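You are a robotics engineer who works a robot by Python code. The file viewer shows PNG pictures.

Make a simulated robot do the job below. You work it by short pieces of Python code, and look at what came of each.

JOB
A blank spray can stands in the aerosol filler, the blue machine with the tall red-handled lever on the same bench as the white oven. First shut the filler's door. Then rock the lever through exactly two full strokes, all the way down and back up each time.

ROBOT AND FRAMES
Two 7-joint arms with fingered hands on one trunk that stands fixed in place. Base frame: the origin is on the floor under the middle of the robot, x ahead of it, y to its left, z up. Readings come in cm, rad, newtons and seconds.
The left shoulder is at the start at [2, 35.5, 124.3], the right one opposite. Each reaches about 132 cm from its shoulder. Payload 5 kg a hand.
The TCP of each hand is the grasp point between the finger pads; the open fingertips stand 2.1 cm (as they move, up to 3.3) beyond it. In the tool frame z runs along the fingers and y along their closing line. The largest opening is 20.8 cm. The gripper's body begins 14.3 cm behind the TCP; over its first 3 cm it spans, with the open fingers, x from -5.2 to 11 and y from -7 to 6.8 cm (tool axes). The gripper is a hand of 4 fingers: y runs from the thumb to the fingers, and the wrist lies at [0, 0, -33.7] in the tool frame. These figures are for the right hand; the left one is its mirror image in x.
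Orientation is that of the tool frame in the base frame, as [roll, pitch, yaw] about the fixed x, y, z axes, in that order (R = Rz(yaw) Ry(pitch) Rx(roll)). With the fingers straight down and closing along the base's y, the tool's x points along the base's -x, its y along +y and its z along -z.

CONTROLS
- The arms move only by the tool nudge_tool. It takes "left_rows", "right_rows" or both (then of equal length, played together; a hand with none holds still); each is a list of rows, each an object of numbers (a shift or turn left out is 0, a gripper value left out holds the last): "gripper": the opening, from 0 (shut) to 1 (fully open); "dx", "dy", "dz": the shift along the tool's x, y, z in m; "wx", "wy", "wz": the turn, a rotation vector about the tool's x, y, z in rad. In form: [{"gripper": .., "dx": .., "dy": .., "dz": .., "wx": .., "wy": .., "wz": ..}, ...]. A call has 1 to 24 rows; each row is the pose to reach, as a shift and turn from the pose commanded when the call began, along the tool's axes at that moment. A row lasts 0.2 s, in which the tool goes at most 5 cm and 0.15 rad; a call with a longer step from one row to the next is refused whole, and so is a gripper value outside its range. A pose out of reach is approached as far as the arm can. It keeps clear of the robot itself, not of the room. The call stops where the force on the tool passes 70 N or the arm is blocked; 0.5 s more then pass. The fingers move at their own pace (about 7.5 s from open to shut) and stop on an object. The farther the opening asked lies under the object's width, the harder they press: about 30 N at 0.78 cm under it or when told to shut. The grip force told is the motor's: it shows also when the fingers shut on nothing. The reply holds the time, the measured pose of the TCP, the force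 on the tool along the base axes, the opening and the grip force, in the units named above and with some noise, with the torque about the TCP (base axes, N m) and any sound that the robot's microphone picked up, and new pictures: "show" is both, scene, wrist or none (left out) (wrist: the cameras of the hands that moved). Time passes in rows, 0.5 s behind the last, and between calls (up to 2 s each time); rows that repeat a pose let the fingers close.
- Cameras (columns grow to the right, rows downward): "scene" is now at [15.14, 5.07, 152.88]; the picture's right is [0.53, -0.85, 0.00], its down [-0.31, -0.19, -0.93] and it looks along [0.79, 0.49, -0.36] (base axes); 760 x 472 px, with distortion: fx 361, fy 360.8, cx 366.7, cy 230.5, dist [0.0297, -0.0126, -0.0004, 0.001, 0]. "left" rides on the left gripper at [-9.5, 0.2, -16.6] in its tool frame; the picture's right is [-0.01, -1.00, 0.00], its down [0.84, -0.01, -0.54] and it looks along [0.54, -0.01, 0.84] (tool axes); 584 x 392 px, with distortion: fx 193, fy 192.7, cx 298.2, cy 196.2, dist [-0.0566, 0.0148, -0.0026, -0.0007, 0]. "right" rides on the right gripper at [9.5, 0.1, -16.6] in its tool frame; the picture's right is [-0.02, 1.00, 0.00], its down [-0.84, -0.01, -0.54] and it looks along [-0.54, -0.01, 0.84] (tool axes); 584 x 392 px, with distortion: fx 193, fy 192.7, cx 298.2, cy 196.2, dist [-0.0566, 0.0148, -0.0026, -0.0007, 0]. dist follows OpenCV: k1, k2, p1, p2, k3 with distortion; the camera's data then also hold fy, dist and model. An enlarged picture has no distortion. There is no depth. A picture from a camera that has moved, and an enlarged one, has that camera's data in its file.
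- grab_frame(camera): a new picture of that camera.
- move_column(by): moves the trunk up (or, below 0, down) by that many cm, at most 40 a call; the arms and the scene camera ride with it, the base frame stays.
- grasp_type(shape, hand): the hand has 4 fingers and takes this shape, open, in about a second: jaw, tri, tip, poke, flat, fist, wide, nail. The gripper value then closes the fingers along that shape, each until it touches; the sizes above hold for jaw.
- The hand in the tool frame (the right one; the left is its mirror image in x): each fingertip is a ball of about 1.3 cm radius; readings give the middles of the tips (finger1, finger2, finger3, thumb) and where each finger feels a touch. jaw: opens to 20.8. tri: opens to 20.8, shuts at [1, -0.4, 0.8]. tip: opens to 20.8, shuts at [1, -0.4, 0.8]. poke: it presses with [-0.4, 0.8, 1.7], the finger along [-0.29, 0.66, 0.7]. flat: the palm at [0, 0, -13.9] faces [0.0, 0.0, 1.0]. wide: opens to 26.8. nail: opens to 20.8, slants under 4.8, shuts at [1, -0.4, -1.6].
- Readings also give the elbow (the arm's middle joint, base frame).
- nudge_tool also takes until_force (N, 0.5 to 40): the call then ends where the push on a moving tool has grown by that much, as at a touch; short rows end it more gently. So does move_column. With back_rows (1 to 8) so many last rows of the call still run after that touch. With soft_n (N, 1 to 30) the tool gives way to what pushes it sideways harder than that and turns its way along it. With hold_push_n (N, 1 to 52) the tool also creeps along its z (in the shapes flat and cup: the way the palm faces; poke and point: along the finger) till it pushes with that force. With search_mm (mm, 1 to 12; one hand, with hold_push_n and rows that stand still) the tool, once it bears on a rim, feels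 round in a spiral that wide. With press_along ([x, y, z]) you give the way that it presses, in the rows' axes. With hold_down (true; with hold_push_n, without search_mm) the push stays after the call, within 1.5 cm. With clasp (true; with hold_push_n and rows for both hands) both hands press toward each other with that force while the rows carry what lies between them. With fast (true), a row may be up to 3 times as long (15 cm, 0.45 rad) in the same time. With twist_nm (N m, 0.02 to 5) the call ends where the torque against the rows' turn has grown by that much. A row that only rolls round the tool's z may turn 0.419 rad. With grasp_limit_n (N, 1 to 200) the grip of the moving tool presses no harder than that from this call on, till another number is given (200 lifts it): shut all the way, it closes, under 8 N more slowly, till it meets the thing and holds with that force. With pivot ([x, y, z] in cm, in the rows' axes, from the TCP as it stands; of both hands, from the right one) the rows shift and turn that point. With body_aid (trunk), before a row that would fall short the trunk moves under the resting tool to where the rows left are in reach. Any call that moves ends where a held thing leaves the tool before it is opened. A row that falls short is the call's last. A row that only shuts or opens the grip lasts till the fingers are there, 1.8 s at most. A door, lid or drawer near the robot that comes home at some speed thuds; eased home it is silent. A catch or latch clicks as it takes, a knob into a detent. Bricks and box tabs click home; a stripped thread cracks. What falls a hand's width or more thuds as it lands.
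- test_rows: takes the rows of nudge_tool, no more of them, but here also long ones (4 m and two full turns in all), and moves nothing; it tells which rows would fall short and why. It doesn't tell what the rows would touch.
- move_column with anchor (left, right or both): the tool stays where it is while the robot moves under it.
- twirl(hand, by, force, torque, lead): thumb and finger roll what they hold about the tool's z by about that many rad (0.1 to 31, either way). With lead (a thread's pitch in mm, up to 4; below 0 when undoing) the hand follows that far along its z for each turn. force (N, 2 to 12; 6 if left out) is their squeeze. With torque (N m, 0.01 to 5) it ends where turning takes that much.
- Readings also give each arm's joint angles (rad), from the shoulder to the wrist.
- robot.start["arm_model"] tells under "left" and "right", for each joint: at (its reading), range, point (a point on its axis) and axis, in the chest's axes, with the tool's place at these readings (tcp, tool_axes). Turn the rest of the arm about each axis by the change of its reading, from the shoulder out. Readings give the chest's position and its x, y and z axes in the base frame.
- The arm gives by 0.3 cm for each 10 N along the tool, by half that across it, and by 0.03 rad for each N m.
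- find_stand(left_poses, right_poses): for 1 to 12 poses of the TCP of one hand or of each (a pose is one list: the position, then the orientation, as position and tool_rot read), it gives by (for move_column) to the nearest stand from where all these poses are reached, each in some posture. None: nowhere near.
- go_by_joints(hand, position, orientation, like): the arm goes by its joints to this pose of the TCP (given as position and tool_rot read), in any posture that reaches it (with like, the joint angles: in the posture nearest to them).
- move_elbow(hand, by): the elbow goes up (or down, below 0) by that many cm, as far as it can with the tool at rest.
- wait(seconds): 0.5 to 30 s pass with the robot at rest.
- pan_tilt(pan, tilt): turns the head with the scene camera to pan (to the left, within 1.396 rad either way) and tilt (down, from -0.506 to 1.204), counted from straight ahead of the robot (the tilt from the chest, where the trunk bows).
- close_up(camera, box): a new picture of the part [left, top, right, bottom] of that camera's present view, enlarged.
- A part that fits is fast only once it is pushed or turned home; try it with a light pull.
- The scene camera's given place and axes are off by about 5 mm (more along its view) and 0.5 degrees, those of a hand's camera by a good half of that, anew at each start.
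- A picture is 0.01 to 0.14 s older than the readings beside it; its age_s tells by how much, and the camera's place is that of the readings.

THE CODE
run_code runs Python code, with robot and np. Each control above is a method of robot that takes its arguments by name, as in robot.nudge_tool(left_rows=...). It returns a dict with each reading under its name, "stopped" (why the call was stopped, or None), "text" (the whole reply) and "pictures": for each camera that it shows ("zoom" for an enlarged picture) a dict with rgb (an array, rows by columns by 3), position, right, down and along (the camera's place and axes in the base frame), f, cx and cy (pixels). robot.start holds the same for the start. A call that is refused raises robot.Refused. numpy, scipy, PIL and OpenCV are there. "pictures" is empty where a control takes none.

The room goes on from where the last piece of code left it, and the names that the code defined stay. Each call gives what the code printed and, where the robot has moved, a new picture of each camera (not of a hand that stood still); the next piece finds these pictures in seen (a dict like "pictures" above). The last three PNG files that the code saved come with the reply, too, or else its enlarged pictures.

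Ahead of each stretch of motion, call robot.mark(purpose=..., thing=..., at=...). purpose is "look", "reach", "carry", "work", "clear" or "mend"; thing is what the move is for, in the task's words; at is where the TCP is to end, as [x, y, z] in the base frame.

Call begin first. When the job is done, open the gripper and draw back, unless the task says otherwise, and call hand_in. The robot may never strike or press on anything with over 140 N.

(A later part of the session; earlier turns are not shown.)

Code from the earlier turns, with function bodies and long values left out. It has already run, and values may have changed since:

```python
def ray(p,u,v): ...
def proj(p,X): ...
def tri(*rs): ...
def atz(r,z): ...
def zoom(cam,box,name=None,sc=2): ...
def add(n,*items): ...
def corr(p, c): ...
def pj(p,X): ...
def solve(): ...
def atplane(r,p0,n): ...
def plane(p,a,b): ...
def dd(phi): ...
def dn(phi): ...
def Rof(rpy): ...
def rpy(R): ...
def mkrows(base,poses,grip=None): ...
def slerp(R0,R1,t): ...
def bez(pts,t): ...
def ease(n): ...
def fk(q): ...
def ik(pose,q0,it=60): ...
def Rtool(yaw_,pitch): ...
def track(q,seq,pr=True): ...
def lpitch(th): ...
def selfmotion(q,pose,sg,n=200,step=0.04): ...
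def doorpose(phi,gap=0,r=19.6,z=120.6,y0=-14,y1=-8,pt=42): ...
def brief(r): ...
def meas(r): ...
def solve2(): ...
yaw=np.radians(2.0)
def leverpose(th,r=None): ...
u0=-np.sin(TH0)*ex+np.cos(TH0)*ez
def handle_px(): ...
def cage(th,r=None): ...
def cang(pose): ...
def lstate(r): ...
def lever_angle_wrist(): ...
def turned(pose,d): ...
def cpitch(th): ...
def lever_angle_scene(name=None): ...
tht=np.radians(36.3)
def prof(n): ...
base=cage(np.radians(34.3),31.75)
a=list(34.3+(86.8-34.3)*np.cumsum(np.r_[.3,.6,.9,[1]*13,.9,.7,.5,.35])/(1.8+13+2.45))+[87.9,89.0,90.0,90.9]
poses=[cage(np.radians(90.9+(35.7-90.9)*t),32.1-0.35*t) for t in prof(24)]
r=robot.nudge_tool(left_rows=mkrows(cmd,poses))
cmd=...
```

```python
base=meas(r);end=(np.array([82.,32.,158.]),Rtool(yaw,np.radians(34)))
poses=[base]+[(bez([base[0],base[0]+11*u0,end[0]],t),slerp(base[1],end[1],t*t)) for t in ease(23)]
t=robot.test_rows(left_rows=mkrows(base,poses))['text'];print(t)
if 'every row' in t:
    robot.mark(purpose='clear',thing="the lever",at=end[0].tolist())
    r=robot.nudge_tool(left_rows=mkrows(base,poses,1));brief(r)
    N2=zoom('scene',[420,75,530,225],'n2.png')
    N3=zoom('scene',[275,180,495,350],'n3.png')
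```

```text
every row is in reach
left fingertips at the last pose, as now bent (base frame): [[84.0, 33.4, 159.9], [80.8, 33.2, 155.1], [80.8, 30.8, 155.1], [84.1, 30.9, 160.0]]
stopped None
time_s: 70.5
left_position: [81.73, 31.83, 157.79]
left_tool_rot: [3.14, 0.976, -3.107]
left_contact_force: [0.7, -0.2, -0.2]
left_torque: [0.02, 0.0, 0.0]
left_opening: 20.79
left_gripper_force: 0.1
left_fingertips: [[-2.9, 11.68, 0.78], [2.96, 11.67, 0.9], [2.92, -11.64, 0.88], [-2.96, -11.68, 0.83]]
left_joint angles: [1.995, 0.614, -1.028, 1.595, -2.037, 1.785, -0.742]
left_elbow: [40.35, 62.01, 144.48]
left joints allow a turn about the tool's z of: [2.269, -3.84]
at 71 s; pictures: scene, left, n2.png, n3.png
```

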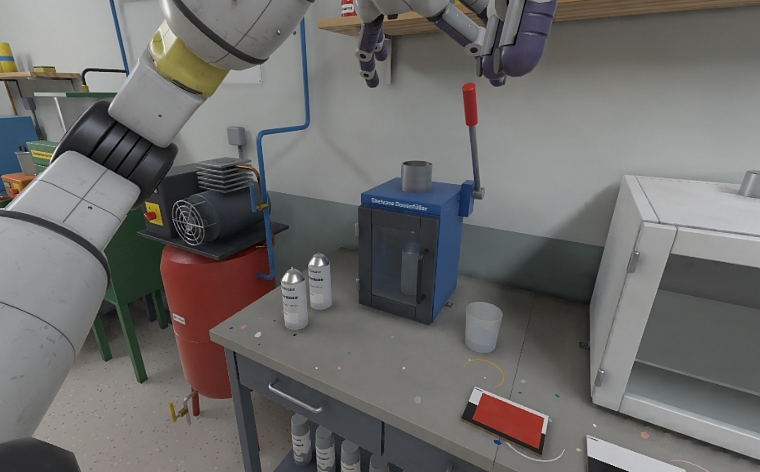

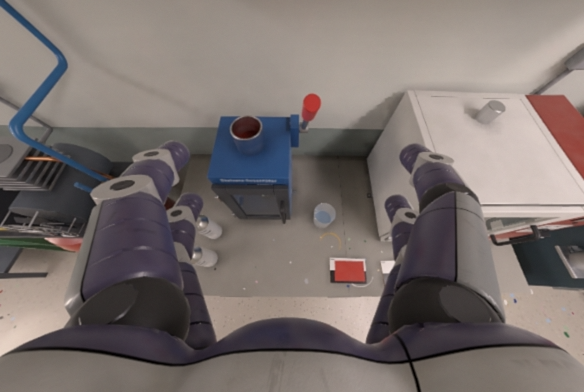

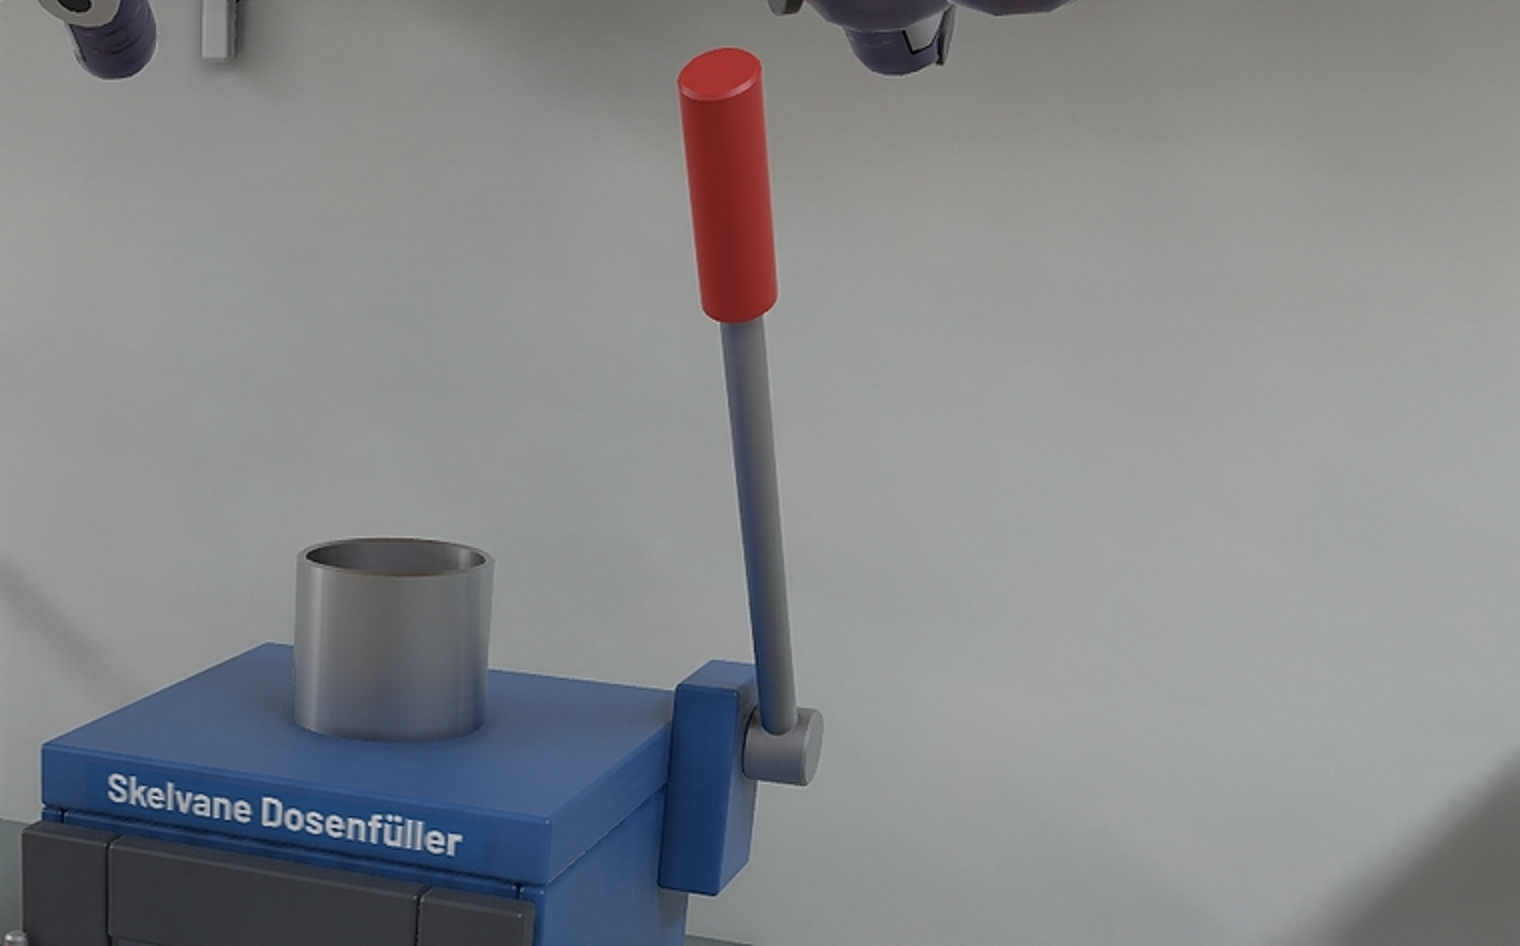

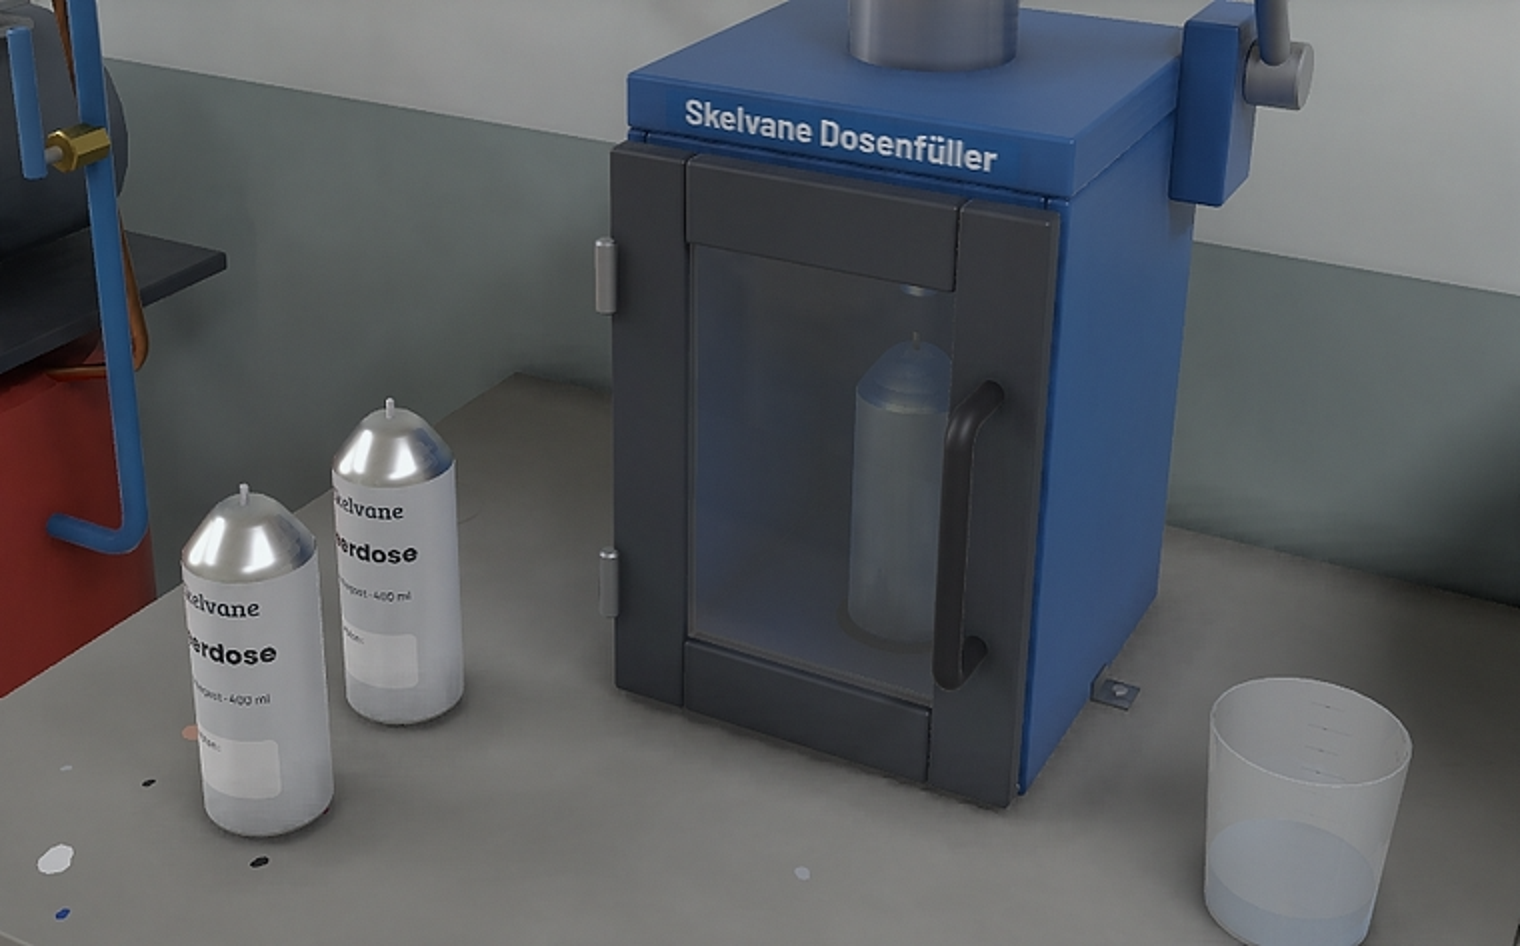

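Request:
hand_in()

```text
Handed in.
```

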